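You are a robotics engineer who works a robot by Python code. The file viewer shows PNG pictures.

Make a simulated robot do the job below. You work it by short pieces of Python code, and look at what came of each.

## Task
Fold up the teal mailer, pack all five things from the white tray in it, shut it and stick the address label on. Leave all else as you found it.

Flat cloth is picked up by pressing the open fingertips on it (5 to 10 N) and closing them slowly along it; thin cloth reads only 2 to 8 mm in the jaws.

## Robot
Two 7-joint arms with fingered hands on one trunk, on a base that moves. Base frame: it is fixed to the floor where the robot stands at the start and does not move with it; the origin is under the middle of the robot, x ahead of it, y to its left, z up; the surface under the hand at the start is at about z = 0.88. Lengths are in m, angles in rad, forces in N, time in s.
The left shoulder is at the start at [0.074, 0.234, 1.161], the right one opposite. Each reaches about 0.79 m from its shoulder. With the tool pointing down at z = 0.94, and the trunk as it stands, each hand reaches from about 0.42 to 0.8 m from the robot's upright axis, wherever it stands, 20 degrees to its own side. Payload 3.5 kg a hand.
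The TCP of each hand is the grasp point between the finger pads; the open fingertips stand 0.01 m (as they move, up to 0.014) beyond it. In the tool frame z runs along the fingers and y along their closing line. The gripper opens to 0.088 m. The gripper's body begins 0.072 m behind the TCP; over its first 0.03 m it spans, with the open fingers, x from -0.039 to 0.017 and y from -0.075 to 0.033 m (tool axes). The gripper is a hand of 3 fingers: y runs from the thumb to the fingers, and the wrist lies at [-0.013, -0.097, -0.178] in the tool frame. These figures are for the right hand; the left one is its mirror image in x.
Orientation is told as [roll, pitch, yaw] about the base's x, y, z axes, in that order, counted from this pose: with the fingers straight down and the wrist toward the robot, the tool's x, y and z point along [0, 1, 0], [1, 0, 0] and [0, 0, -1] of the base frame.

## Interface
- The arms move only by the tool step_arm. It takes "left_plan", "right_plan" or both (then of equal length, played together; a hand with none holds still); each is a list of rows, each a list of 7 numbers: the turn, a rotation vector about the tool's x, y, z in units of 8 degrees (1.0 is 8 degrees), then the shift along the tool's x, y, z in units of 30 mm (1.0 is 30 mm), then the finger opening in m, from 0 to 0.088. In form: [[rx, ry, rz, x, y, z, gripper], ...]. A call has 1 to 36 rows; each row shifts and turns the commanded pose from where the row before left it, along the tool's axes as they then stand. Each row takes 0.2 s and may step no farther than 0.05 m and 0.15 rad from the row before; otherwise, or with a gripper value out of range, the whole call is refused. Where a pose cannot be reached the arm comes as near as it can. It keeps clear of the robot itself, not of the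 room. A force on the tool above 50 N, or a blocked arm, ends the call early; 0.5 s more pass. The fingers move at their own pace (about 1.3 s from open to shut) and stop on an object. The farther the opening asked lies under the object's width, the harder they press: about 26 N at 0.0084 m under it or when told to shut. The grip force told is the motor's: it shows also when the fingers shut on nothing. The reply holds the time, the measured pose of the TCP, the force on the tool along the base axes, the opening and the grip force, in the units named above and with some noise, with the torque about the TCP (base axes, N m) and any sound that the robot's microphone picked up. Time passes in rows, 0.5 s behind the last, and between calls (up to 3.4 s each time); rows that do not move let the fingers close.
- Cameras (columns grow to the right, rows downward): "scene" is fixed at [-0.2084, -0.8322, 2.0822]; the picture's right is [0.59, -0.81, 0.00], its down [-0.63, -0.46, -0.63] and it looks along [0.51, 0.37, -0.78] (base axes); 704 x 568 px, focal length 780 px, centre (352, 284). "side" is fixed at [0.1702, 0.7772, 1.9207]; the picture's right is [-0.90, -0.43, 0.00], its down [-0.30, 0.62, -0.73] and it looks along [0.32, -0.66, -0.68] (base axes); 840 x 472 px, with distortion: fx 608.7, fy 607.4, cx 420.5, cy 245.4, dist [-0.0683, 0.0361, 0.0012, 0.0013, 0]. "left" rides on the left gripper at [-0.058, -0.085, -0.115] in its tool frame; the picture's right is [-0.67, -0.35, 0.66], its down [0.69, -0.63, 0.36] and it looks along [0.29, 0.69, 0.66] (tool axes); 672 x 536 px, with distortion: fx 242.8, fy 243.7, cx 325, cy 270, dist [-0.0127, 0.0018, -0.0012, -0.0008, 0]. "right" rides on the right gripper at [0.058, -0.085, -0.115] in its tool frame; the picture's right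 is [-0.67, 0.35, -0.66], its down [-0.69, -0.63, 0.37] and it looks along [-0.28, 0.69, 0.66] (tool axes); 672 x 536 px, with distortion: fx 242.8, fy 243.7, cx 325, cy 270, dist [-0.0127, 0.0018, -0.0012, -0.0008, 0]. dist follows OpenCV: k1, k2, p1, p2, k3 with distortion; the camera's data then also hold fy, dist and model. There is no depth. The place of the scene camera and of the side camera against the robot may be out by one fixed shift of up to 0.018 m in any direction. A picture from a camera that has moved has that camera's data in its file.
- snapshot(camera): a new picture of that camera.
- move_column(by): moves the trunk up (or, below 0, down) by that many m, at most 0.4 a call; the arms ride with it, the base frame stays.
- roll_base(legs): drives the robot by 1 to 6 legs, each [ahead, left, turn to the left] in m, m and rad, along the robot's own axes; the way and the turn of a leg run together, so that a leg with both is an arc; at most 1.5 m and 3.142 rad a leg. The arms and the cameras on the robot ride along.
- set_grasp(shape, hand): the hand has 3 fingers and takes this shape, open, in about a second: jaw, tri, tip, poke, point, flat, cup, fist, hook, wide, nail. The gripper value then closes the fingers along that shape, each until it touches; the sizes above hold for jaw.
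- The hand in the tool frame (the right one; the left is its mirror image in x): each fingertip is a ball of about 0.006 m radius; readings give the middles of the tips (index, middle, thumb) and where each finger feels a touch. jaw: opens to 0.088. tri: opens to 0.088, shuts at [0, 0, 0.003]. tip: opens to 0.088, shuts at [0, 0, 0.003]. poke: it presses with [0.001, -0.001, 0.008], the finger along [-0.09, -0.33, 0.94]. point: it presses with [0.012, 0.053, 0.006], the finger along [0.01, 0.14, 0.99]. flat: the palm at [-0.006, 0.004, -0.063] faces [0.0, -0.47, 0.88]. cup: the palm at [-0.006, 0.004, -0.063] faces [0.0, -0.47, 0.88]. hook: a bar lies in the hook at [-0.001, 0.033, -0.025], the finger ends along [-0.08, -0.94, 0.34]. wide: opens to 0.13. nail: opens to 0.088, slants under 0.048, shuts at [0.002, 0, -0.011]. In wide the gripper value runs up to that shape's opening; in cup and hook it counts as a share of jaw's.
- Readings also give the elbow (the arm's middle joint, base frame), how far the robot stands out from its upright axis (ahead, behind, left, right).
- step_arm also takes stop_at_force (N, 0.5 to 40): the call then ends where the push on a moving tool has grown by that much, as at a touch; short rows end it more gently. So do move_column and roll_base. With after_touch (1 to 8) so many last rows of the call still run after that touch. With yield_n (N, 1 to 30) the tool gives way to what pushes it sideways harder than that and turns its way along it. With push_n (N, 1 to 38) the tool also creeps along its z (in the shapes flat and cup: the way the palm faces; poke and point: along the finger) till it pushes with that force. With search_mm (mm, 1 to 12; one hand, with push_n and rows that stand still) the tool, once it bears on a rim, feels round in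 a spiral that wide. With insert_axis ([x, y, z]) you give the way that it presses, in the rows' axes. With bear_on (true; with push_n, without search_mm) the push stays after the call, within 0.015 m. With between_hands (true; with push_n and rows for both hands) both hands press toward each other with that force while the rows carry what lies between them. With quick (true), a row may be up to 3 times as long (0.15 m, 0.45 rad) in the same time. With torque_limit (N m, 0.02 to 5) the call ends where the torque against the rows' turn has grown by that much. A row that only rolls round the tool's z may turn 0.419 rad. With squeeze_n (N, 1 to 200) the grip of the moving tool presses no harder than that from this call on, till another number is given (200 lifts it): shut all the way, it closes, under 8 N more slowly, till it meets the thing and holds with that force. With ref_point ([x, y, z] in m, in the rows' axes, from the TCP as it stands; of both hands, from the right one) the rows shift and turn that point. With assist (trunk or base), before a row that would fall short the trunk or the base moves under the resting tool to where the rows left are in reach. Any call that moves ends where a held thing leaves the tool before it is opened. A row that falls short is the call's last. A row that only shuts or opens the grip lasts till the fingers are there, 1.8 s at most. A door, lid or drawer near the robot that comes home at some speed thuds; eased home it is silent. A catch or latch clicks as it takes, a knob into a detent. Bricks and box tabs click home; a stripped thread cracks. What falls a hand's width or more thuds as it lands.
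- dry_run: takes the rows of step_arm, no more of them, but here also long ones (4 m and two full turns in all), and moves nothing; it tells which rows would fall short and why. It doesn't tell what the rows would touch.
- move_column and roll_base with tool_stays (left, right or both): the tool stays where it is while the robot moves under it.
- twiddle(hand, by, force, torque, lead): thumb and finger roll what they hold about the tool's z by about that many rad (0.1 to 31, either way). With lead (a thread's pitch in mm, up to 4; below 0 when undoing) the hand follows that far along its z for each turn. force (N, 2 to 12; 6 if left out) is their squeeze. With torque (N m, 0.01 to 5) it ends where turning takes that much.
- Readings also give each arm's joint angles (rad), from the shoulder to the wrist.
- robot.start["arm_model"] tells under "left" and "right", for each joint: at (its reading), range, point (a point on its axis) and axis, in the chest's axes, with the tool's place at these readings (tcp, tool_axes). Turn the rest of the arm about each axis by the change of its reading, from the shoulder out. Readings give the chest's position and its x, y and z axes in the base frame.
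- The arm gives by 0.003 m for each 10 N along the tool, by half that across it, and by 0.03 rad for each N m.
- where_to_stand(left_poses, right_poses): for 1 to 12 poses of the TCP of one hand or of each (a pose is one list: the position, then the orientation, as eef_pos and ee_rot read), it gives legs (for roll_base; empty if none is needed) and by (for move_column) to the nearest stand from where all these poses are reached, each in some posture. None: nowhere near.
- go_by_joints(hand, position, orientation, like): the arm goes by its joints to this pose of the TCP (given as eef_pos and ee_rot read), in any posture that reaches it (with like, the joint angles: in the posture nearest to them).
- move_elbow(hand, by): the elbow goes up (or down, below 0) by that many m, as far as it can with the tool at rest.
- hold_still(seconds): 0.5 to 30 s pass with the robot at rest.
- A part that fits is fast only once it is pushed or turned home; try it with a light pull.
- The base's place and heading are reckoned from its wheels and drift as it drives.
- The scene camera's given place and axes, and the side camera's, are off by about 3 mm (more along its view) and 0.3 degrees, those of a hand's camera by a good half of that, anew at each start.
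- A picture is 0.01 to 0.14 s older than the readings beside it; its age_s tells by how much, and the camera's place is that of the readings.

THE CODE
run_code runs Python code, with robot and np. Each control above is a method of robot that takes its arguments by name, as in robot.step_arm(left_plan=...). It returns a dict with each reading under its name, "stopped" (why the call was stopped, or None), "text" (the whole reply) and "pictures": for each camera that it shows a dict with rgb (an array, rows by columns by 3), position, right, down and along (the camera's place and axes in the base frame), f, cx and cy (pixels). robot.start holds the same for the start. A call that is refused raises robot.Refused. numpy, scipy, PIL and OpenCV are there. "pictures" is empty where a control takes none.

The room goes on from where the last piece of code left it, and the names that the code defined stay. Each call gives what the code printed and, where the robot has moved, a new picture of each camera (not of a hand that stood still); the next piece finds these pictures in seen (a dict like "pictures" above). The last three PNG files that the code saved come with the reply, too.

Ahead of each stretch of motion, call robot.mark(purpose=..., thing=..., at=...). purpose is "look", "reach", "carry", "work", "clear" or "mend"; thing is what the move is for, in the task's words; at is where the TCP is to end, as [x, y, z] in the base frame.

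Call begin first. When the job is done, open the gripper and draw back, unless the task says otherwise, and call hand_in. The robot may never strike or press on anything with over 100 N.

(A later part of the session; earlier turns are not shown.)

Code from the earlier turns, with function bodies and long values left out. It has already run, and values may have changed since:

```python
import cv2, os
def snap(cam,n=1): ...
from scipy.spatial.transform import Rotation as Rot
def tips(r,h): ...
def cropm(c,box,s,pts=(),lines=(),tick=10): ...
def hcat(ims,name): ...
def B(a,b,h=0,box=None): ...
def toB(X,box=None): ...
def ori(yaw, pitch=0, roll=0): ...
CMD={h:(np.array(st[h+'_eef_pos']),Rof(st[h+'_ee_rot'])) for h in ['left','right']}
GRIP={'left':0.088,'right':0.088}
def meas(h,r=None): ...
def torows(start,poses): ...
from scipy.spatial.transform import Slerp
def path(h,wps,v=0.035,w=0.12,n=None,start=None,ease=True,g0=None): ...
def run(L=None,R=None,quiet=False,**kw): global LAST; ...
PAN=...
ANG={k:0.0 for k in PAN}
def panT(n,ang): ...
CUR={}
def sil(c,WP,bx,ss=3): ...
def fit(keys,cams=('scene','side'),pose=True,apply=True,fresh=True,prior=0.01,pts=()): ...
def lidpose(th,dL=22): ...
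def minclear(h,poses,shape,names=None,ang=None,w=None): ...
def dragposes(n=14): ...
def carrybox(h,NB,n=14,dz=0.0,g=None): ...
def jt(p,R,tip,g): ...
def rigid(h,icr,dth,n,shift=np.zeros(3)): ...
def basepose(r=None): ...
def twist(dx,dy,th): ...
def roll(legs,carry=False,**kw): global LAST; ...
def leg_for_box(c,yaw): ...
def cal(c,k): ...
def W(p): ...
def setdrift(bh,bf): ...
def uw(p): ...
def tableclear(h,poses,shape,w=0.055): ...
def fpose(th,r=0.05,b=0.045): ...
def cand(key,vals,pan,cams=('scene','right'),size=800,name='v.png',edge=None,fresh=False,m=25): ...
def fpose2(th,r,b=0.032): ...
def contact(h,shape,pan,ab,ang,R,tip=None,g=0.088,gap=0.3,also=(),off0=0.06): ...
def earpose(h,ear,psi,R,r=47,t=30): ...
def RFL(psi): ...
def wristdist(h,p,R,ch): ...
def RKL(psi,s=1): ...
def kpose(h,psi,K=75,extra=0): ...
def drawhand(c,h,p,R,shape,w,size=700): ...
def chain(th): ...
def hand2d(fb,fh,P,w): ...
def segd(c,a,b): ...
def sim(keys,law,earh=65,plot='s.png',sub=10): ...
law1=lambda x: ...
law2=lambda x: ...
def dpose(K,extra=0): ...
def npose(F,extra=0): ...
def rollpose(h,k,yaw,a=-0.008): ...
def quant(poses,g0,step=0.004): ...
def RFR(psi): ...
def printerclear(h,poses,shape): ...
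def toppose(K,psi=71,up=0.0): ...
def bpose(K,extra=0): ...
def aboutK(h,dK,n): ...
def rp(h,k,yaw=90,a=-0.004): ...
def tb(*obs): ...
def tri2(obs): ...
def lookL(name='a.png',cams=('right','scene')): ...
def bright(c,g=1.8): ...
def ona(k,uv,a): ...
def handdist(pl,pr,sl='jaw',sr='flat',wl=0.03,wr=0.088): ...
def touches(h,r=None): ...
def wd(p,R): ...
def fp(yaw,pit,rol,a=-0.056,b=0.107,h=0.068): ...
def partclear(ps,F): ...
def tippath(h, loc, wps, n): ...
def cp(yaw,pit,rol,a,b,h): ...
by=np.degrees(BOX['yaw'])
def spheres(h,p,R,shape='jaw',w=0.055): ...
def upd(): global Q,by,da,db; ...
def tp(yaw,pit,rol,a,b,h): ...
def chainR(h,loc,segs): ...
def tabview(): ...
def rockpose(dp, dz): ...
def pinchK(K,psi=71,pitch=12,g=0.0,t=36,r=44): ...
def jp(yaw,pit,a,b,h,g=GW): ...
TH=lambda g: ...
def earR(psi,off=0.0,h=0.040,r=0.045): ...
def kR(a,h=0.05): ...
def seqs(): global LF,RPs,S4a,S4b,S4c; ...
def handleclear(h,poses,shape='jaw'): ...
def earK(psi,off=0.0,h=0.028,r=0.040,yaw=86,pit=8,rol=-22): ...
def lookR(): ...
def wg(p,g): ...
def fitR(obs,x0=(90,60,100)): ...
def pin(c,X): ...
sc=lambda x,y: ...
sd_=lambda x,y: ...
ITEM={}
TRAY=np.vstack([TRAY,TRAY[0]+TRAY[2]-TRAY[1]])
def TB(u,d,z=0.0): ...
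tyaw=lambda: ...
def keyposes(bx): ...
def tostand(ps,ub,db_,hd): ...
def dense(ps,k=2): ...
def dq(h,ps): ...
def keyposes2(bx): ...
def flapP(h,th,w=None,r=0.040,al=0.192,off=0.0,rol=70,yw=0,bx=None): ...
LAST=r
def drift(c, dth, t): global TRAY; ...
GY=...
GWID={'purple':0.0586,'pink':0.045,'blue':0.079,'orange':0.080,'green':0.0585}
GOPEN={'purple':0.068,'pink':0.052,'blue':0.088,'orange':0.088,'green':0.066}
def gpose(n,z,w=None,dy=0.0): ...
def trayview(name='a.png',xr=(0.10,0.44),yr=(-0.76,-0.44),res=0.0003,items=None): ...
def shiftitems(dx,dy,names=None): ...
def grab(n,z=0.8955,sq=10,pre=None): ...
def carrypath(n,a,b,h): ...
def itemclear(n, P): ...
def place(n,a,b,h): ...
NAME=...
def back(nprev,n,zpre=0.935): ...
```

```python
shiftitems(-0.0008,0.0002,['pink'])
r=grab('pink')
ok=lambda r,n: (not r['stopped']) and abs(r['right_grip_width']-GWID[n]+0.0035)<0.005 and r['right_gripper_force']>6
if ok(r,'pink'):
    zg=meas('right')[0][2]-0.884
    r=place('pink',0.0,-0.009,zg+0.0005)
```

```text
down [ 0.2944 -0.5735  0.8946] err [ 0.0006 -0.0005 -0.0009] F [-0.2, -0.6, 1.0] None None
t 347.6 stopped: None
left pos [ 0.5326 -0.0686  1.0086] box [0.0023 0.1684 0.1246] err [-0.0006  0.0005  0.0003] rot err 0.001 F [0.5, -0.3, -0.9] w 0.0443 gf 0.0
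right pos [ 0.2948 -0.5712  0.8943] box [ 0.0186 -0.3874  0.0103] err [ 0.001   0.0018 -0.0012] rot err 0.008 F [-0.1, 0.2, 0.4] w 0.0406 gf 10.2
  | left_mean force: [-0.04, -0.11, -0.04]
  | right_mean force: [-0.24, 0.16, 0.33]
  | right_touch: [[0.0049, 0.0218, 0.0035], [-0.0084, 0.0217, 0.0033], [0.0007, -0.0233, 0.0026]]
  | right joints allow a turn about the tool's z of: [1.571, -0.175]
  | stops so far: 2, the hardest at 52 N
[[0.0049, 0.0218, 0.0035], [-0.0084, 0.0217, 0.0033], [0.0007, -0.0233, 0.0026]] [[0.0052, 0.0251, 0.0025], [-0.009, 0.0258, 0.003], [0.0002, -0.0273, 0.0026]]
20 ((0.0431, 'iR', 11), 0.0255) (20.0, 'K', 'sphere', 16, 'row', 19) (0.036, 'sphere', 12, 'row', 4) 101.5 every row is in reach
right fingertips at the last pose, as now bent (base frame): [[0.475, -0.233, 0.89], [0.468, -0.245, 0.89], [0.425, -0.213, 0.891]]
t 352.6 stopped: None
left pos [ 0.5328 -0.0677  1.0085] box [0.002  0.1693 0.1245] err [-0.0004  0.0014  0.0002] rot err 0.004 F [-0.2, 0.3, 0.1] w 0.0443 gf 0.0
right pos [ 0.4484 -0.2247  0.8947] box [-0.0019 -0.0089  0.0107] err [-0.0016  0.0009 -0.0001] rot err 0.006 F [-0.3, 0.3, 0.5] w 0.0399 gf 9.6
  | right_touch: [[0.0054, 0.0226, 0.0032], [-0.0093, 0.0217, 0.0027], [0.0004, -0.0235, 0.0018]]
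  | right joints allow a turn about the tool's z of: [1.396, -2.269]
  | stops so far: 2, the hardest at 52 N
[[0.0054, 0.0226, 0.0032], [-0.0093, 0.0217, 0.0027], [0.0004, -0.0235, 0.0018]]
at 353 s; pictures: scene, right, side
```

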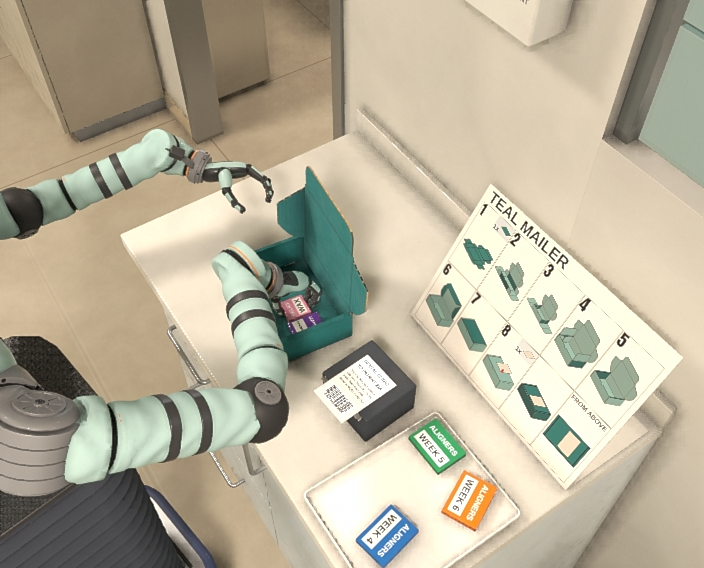

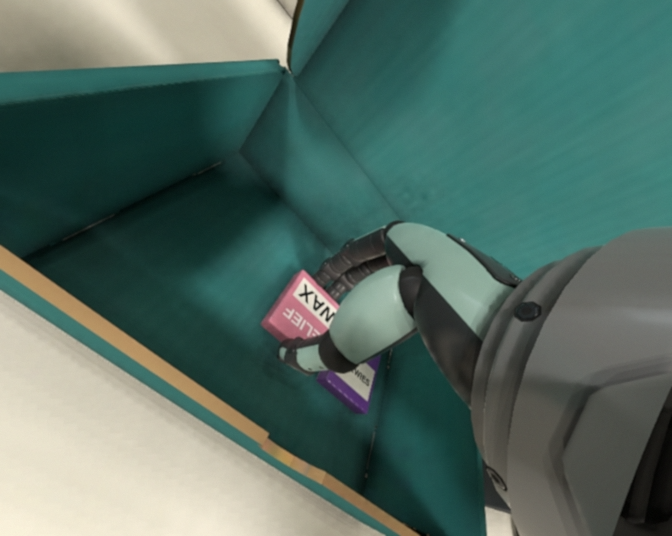

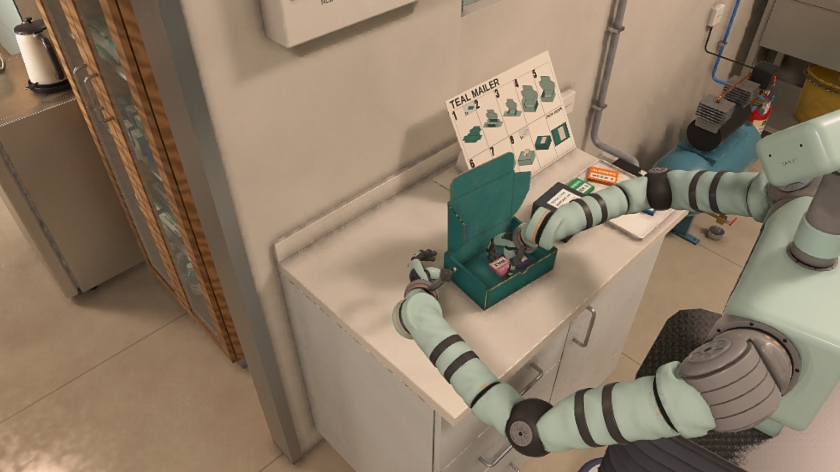

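```python
r=back('pink','blue',0.925)
trayview(xr=(0.10,0.30),yr=(-0.72,-0.52),res=0.00022,items=('green','orange','blue'))
```

```text
19 (19.8, 'K', 'sphere', 16, 'row', 0) (0.04, 'sphere', 12, 'row', 12) every row is in reach
right fingertips at the last pose, as now bent (base frame): [[0.219, -0.613, 0.891], [0.216, -0.6
t 358.4 stopped: None
left pos [ 0.5327 -0.0692  1.0092] box [0.0026 0.1679 0.1252] err [-0.0005 -0.0001  0.0009] rot err 0.002 F [-0.2, 0.0, -0.2] w 0.0443 gf 0.1
right pos [ 0.1924 -0.6133  0.926 ] box [-0.0535 -0.4714  0.042 ] err [0.0007 0.0009 0.001 ] rot err 0.006 F [0.8, -0.3, 0.3] w 0.087 gf 0.0
  | right joints allow a turn about the tool's z of: [0.0, 0.0]
  | stops so far: 2, the hardest at 52 N
at 358 s; pictures: scene, right, side, a.png
```

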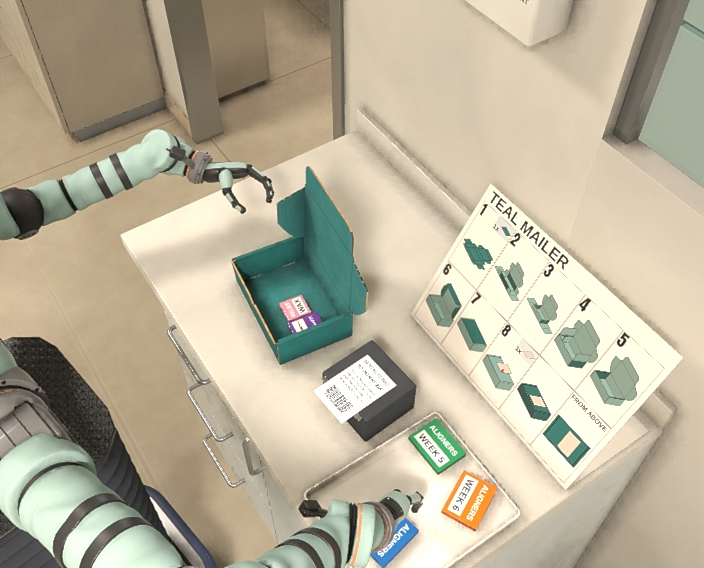

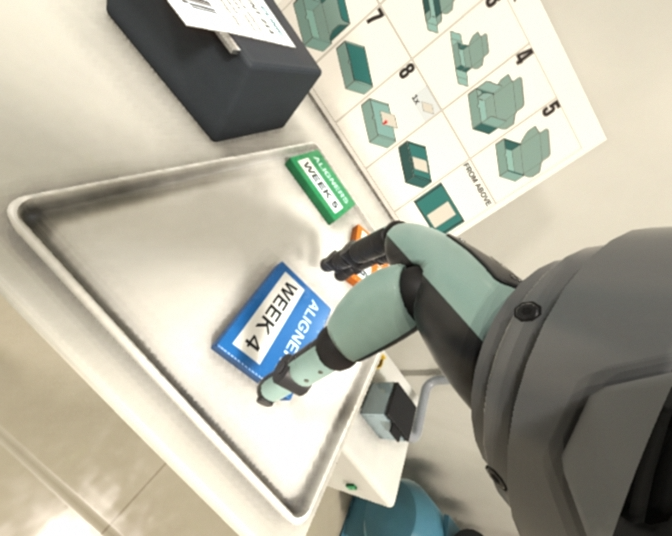

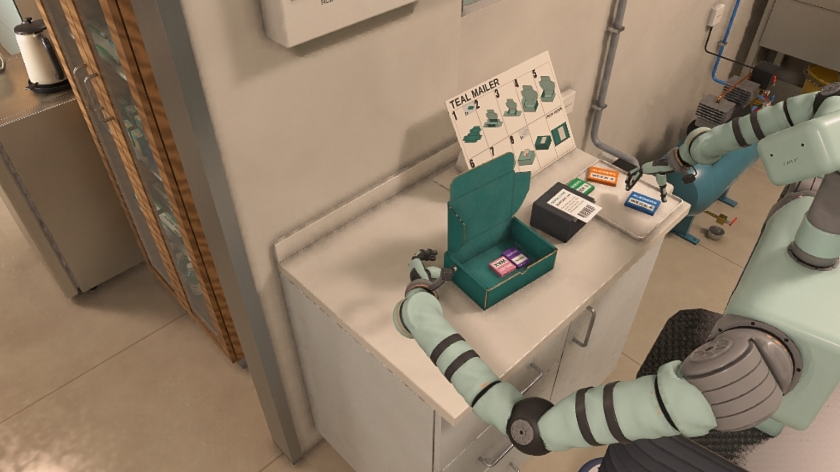

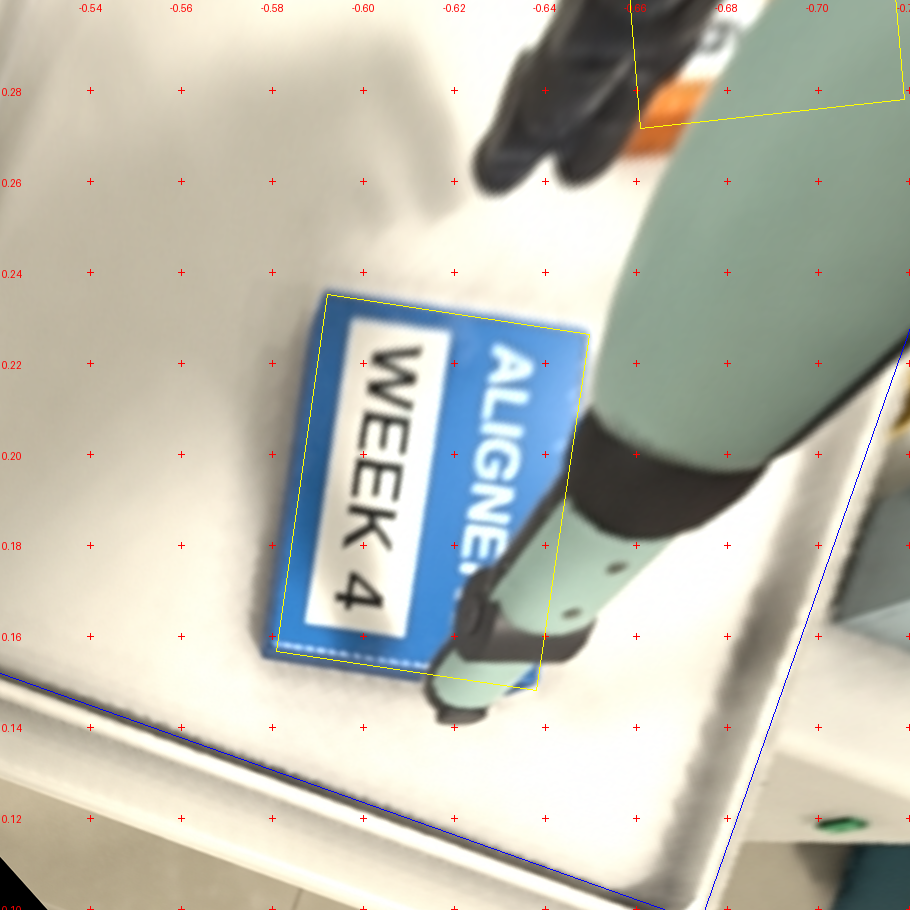

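```python
print(LAST['right_joint angles'])
shiftitems(0.0009,0.0,['blue'])
r=grab('blue',0.896); print(r['right_joint angles'])
if ok(r,'blue'):
    zg=meas('right')[0][2]-0.884
    r=place('blue',-0.001,0.048,zg+0.0003)
```

```text
[0.112, 1.84, -0.735, 1.848, 1.414, -0.257, 0.49]
down [ 0.1935 -0.6166  0.896 ] err [ 0.0009 -0.0024  0.    ] F [0.1, -0.4, 0.0] None None
t 360.6 stopped: None
left pos [ 0.5327 -0.069   1.0092] box [0.0025 0.1681 0.1252] err [-0.0005  0.0001  0.0009] rot err 0.002 F [-0.4, -0.3, -0.4] w 0.0443 gf 0.1
right pos [ 0.1933 -0.6166  0.8963] box [-0.0512 -0.4739  0.0123] err [ 0.0007 -0.0024  0.0003] rot err 0.005 F [0.1, 0.0, 0.6] w 0.0777 gf 9.7
  | left_mean force: [-0.05, -0.1, -0.04]
  | right_mean force: [-0.29, -0.35, 0.45]
  | right_touch: [[0.0052, 0.0402, 0.0], [-0.0094, 0.0404, 0.0026], [-0.0004, -0.0396, 0.0007]]
  | right joints allow a turn about the tool's z of: [0.0, 0.0]
  | stops so far: 2, the hardest at 52 N
[[0.0052, 0.0402, 0.0], [-0.0094, 0.0404, 0.0026], [-0.0004, -0.0396, 0.0007]] [[0.0054, 0.0446, 0.0039], [-0.0092, 0.0449, 0.0026], [0.0009, -0.0438, 0.0034]]
[0.096, 1.744, -0.731, 1.798, 1.3, -0.269, 0.541]
24 ((0.0218, 'iL', 20), 0.0337) (12.6, 'K', 'sphere', 16, 'row', 22) (0.042, 'sphere', 12, 'row', 7) 61.2 every row is in reach
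right fingertips at the last pose, as now bent (base frame): [[0.516, -0.19, 0.891], [0.509, -0.202, 0.892], [0.435, -0.154, 0.892]]
t 365.9 stopped: None
left pos [ 0.533  -0.0679  1.0076] box [0.0023 0.1692 0.1236] err [-0.0002  0.0012 -0.0007] rot err 0.004 F [0.2, 0.5, 1.0] w 0.0443 gf 0.2
right pos [ 0.4751 -0.1727  0.8963] box [-0.0017  0.0495  0.0123] err [ 0.0001  0.0017 -0.0003] rot err 0.004 F [-0.5, -0.2, 3.6] w 0.0782 gf 10.2
  | right_touch: [[0.0042, 0.0389, 0.0021], [-0.009, 0.0386, 0.0039], [0.0002, -0.041, 0.0014]]
  | right joints allow a turn about the tool's z of: [0.873, -1.92]
  | stops so far: 2, the hardest at 52 N
[[0.0042, 0.0389, 0.0021], [-0.009, 0.0386, 0.0039], [0.0002, -0.041, 0.0014]]
at 366 s; pictures: scene, right, side
```

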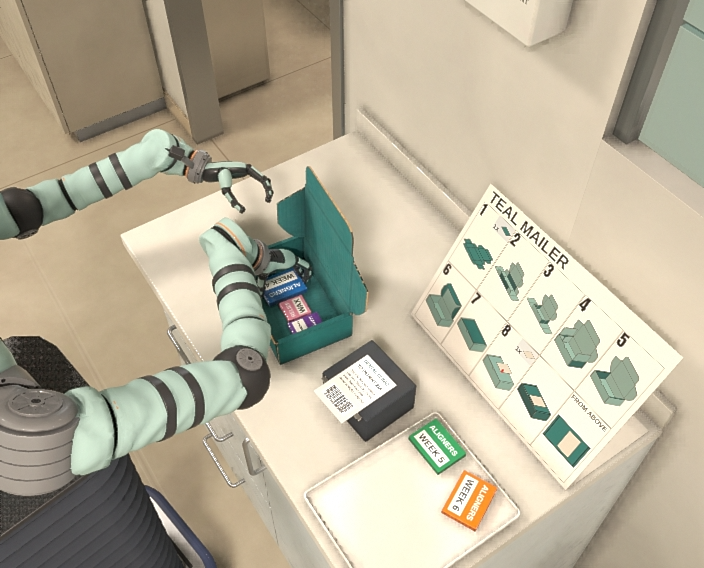

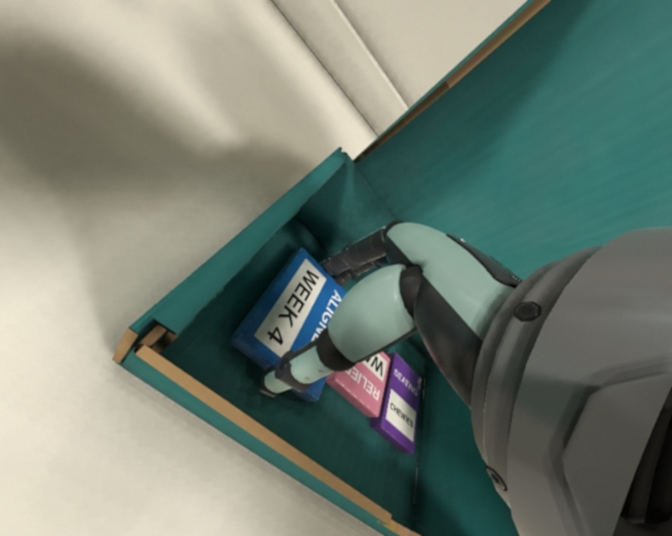

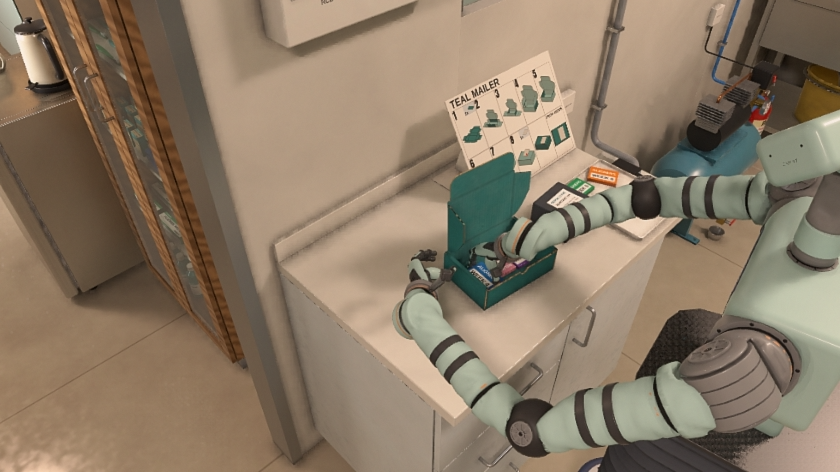

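```python
r=back('blue','orange',0.925)
trayview(xr=(0.24,0.44),yr=(-0.78,-0.54),res=0.00022,items=('green','orange'))
```

```text
21 (12.2, 'F', 'sphere', 28, 'row', 0) (0.041, 'sphere', 12, 'row', 13) every row is in reach
right fingertips at the last pose, as now bent (base frame): [[0.357, -0.677, 0.89], [0.358, -0.69
t 376.7 stopped: None
left pos [ 0.5336 -0.0697  1.0079] box [0.0036 0.1679 0.1239] err [ 0.0004 -0.0006 -0.0004] rot err 0.0 F [0.1, -0.3, -0.4] w 0.0443 gf 0.1
right pos [ 0.3132 -0.6855  0.9247] box [ 0.0869 -0.4809  0.0407] err [-0.0015  0.0001 -0.0003] rot err 0.004 F [0.5, 0.6, -0.6] w 0.0801 gf 0.1
  | right joints allow a turn about the tool's z of: [2.618, -0.524]
  | stops so far: 2, the hardest at 52 N
at 377 s; pictures: scene, right, side, a.png
```

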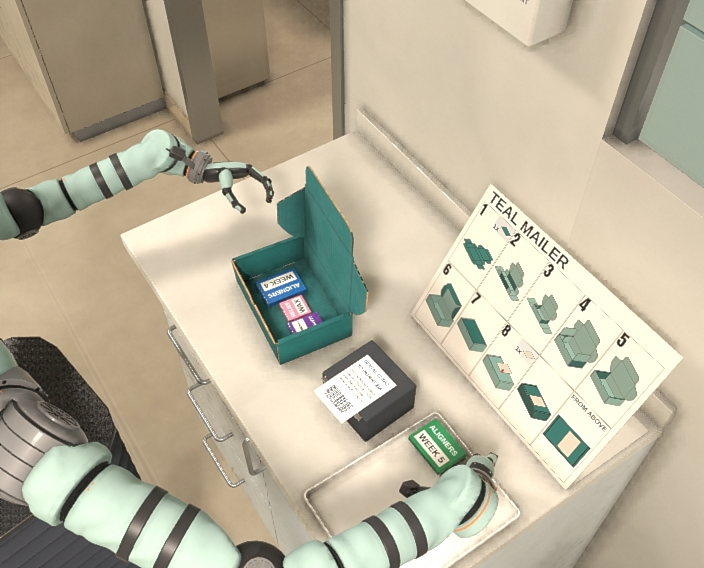

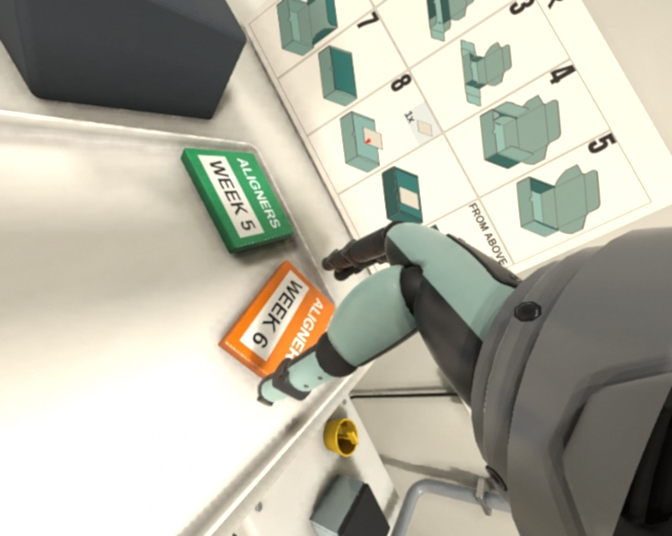

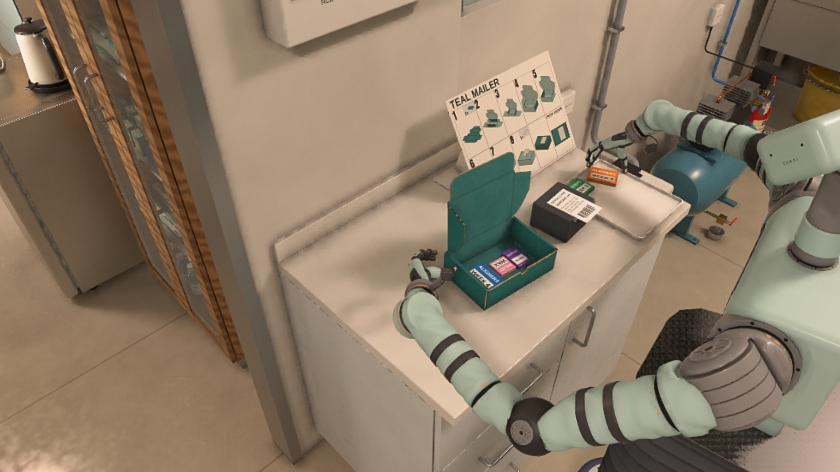

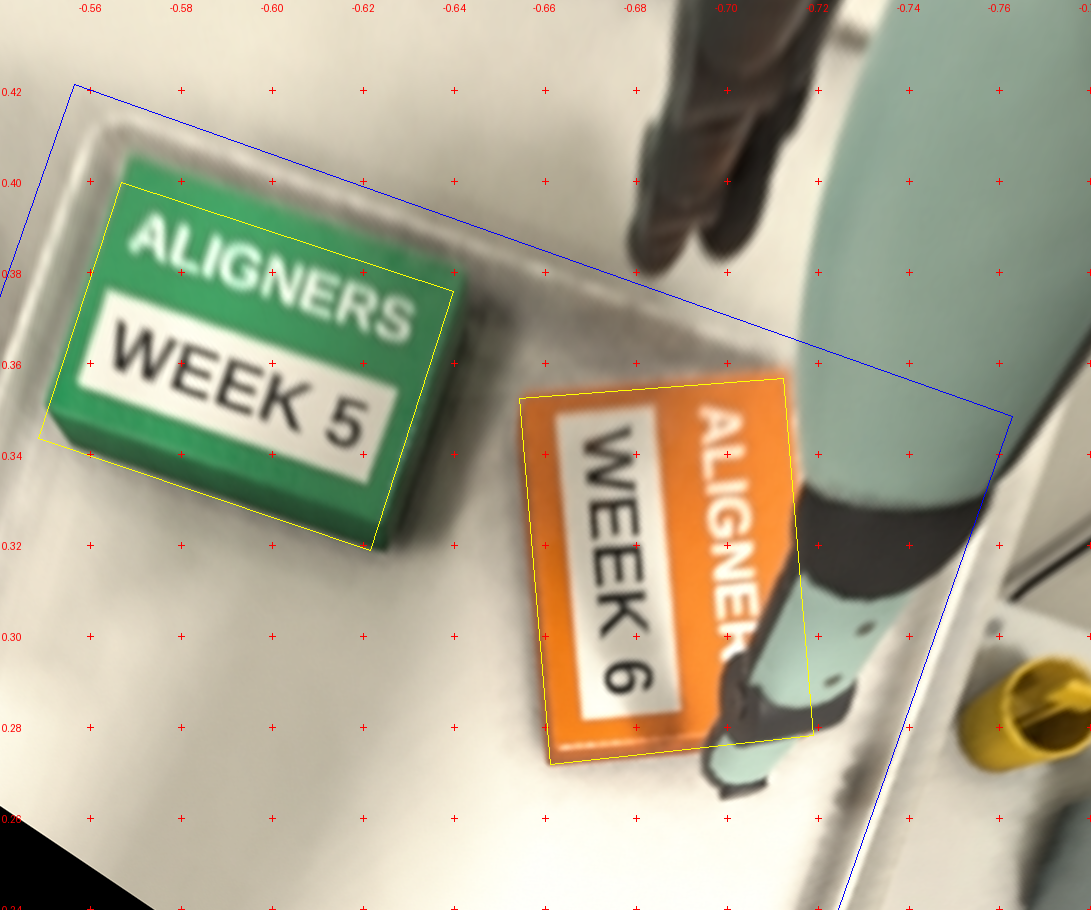

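```python
print(LAST['right_fingertips'],LAST['right_joint angles'])
Ro_=ori(GY['orange']()); sh=Ro_@np.array([0.006,0.0002,0]); shiftitems(sh[0],sh[1],['orange'])
ft_=np.array(LAST['right_fingertips'])
if ft_[:2,1].min()-ft_[2,1]>0.096:
    r=grab('orange',0.8968); print(r['right_joint angles'])
    if ok(r,'orange'):
        zg=meas('right')[0][2]-0.884
        r=place('orange',-0.001,0.052,zg+0.0125)
```

```text
[[0.0051, 0.047, 0.003], [-0.0087, 0.0495, 0.003], [-0.0002, -0.0494, 0.0009]] [0.501, 1.244, -0.445, 1.054, 1.995, -1.03, -0.382]
down [ 0.3148 -0.6799  0.8958] err [ 0.0004 -0.0003 -0.001 ] F [0.0, 0.0, 0.1] None None
t 381.7 stopped: None
left pos [ 0.5335 -0.0696  1.0078] box [0.0035 0.1679 0.1238] err [ 0.0003 -0.0005 -0.0005] rot err 0.0 F [0.0, 0.7, -0.8] w 0.0443 gf 0.0
right pos [ 0.3144 -0.6797  0.896 ] box [ 0.0853 -0.4752  0.012 ] err [ 0.     -0.0001 -0.0008] rot err 0.002 F [-1.1, 0.9, 1.8] w 0.0757 gf 9.5
  | left_mean force: [-0.11, -0.16, -0.22]
  | right_mean force: [-0.05, -0.04, 0.6]
  | right_touch: [[0.0049, 0.0401, 0.0008], [-0.0092, 0.0409, 0.0021], [0.0006, -0.0384, 0.0019]]
  | right joints allow a turn about the tool's z of: [2.443, -0.524]
  | stops so far: 2, the hardest at 52 N
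[[0.0049, 0.0401, 0.0008], [-0.0092, 0.0409, 0.0021], [0.0006, -0.0384, 0.0019]] [[0.0052, 0.0451, 0.0043], [-0.0095, 0.0443, 0.0026], [0.0, -0.0427, 0.0016]]
[0.483, 1.197, -0.449, 1.03, 1.963, -0.986, -0.421]
24 ((0.0179, 'iL', 20), 0.0346) (12.5, 'K', 'sphere', 16, 'row', 22) (0.041, 'sphere', 12, 'row', 7) 61.4 every row is in reach
right fingertips at the last pose, as now bent (base frame): [[0.518, -0.186, 0.903], [0.511, -0.199, 0.904], [0.437, -0.151, 0.905]]
t 386.7 stopped: None
left pos [ 0.5345 -0.0671  1.0084] box [0.0033 0.1706 0.1244] err [0.0013 0.002  0.0001] rot err 0.003 F [0.8, 0.2, 0.2] w 0.0443 gf 0.2
right pos [ 0.477  -0.1687  0.9084] box [-0.0018  0.054   0.0244] err [ 0.0001  0.0021 -0.0001] rot err 0.005 F [0.3, 0.3, 2.5] w 0.0751 gf 10.0
  | right_touch: [[0.0052, 0.0398, 0.0019], [-0.0084, 0.0412, 0.003], [0.0008, -0.0395, 0.0021]]
  | right joints allow a turn about the tool's z of: [0.873, -1.92]
  | stops so far: 2, the hardest at 52 N
[[0.0052, 0.0398, 0.0019], [-0.0084, 0.0412, 0.003], [0.0008, -0.0395, 0.0021]]
at 387 s; pictures: scene, right, side
```

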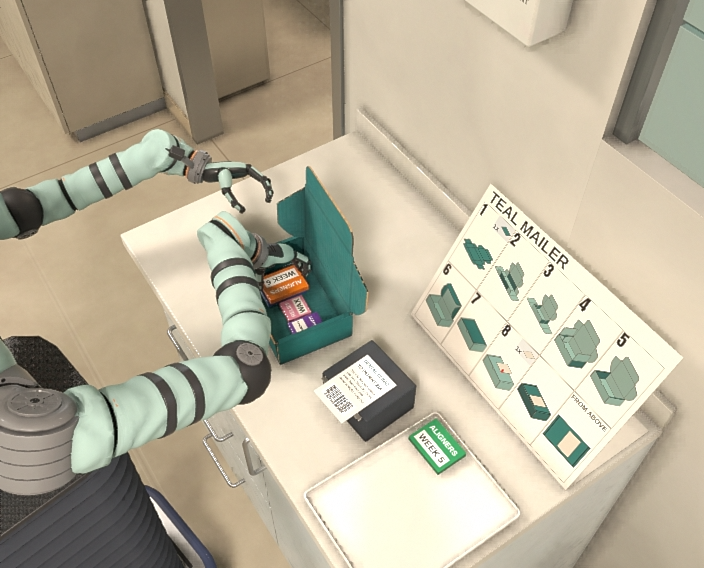

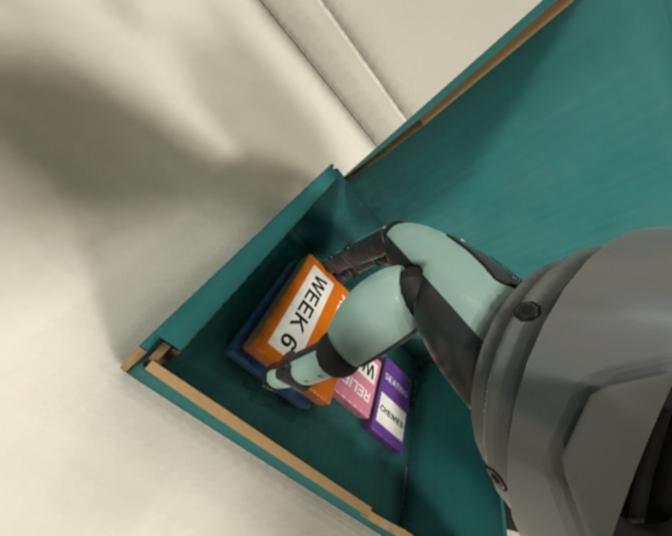

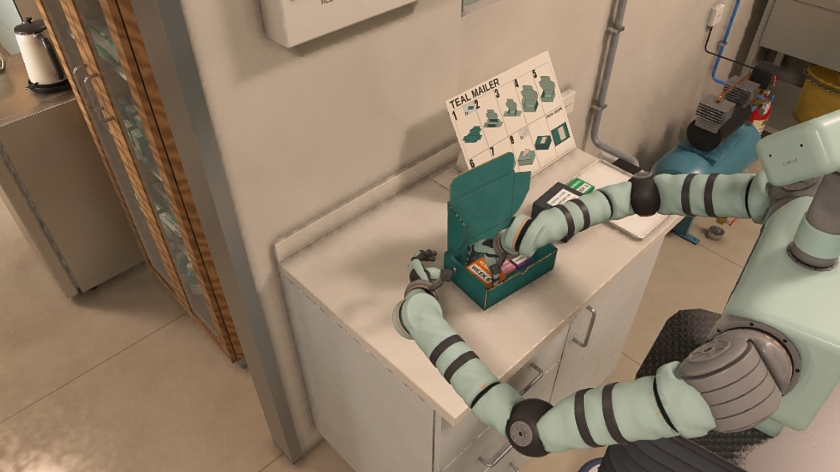

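```python
sh=ori(GY['green']())@np.array([0,0.0045,0]); shiftitems(sh[0],sh[1],['green']); GOPEN['green']=0.074
r=back('orange','green',0.922)
trayview(xr=(0.28,0.46),yr=(-0.70,-0.50),res=0.0002,items=('green',))
print(r['right_fingertips'],tips(r,'right'))
```

```text
19 (12.5, 'K', 'sphere', 16, 'row', 0) (0.038, 'sphere', 28, 'row', 13) every row is in reach
right fingertips at the last pose, as now bent (base frame): [[0.408, -0.604, 0.89], [0.403, -0.61
t 393.3 stopped: None
left pos [ 0.533  -0.0689  1.009 ] box [0.0027 0.1683 0.125 ] err [-0.0002  0.0002  0.0007] rot err 0.002 F [-0.4, -0.2, 0.1] w 0.0443 gf 0.1
right pos [ 0.3628 -0.5931  0.9194] box [ 0.0891 -0.376   0.0354] err [-0.0013  0.0014 -0.0026] rot err 0.001 F [0.2, 0.0, 0.0] w 0.0744 gf 0.1
  | right joints allow a turn about the tool's z of: [2.269, -1.396]
  | stops so far: 2, the hardest at 52 N
[[0.0048, 0.0429, 0.0046], [-0.0095, 0.043, 0.0027], [0.0, -0.0438, 0.0013]] [[ 0.4051 -0.6016  0.9148]
 [ 0.4009 -0.6153  0.9167]
 [ 0.3211 -0.5797  0.9181]]
at 393 s; pictures: scene, right, side, a.png
```

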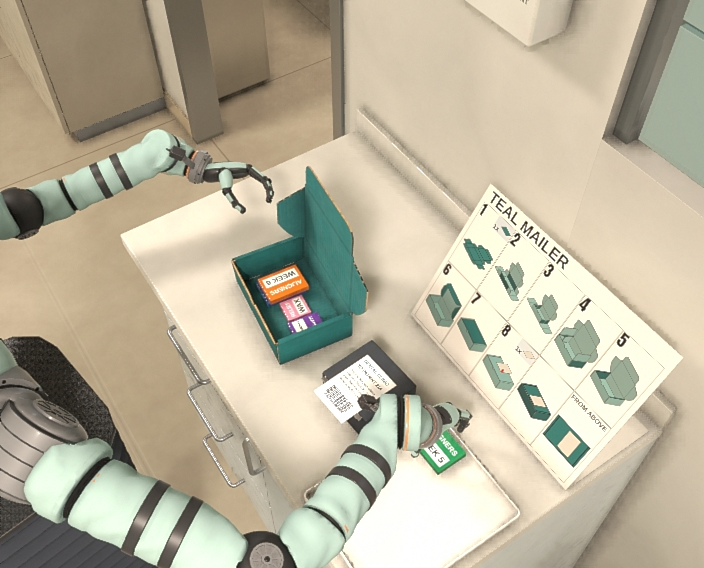

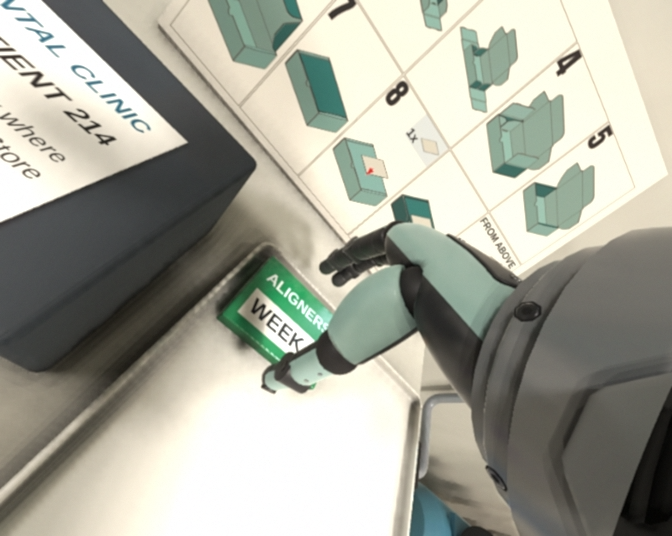

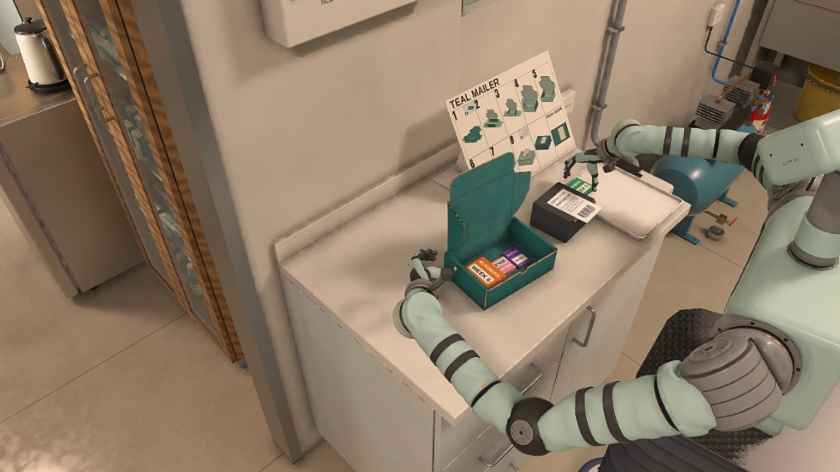

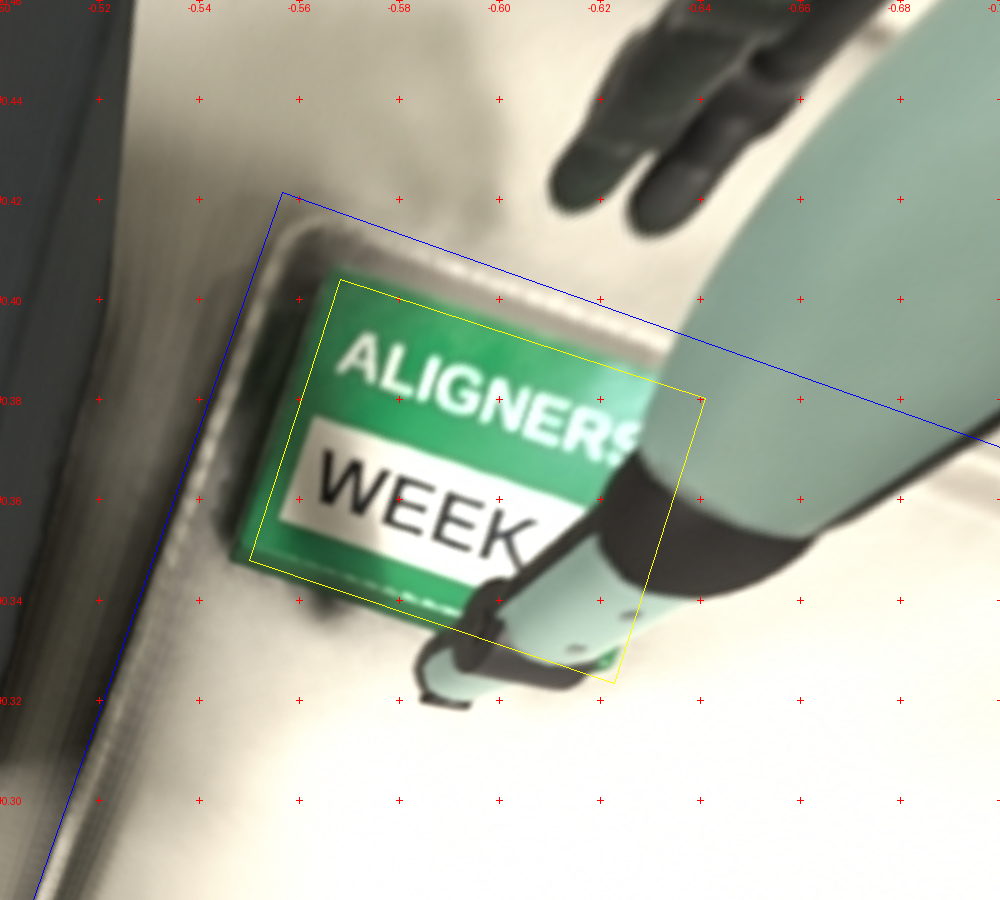

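```python
P=[gpose('green',z,dy=dy) for z,dy in ((0.916,0.0),(0.909,-0.001),(0.905,-0.004),(0.9035,-0.0075),(0.901,-0.0105),(0.898,-0.012),(0.8965,-0.0125))]
r=run(R=P,quiet=True); p,R=meas('right'); print('down',p,'err',p-CMD['right'][0],'F',r['right_ft_force'],r['stopped'],r.get('right_touch'))
if not r['stopped'] and abs(r['right_ft_force'][2])<6:
    r=run(R=[wg(P[-1],GWID['green']-0.012)]*2,squeeze_n=10); print(r.get('right_touch'))
    if ok(r,'green'):
        zg=meas('right')[0][2]-0.884
        r=place('green',-0.001,-0.035,zg+0.0118)
```

```text
down [ 0.3544 -0.5901  0.9017] err [0.0022 0.0006 0.0052] F [2.8, 0.1, 9.8] None [None, [-0.0075, 0.0481, 0.0097], None]
at 395 s; pictures: scene, right, side
```

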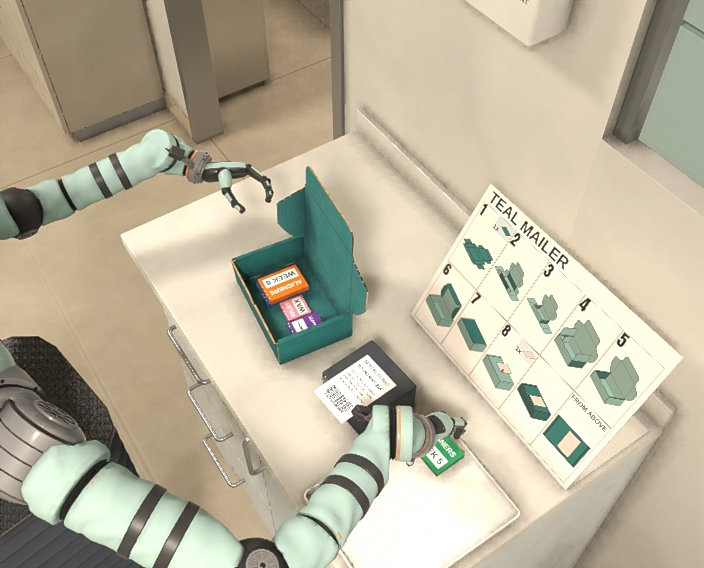

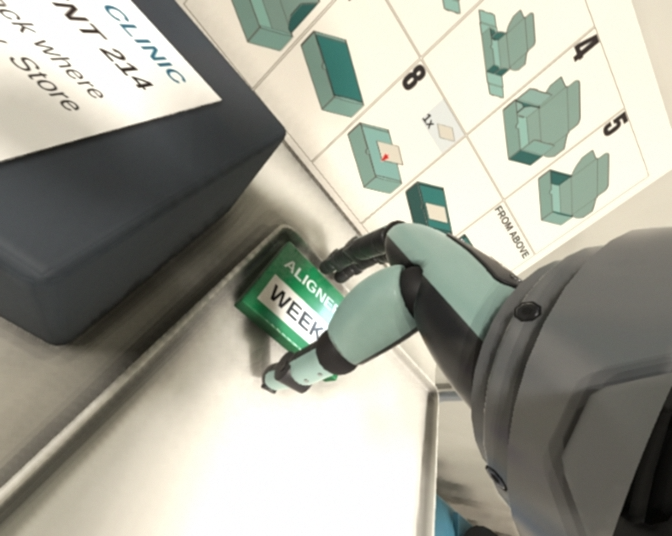

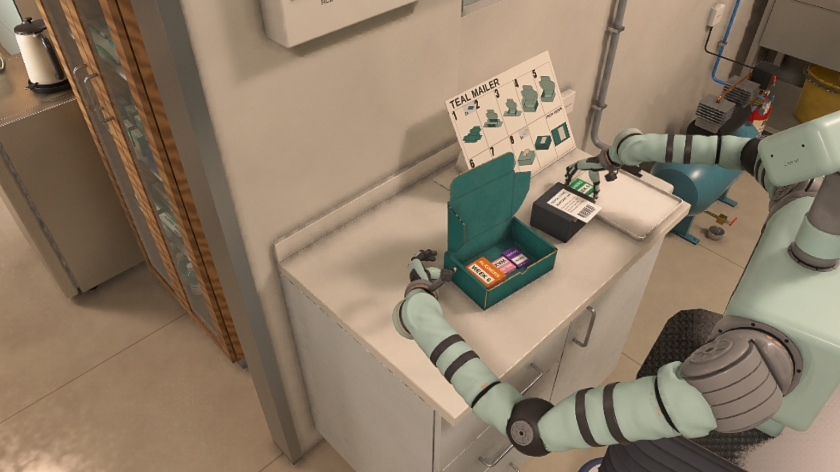

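```python
print(r['right_fingertips'],tips(r,'right'))
trayview(xr=(0.28,0.46),yr=(-0.70,-0.50),res=0.0002,items=('green',))
c=CUR['right']; hcat([cropm(c,(240,200,400,340),6,tick=20)],'b.png')
CUR['scene']=cal(snap('scene',4),'scene'); cropm(CUR['scene'],(295,400,535,568),5,tick=10,lines=[np.vstack([TRAY,TRAY[:1]])]).save('c.png')
```

```text
[[0.0048, 0.0429, 0.0046], [-0.0092, 0.0467, 0.0022], [0.0, -0.0438, 0.0013]] [[ 0.3968 -0.5987  0.8979]
 [ 0.3961 -0.6132  0.9004]
 [ 0.3127 -0.5767  0.8996]]
at 395 s; pictures: a.png, b.png, c.png
```

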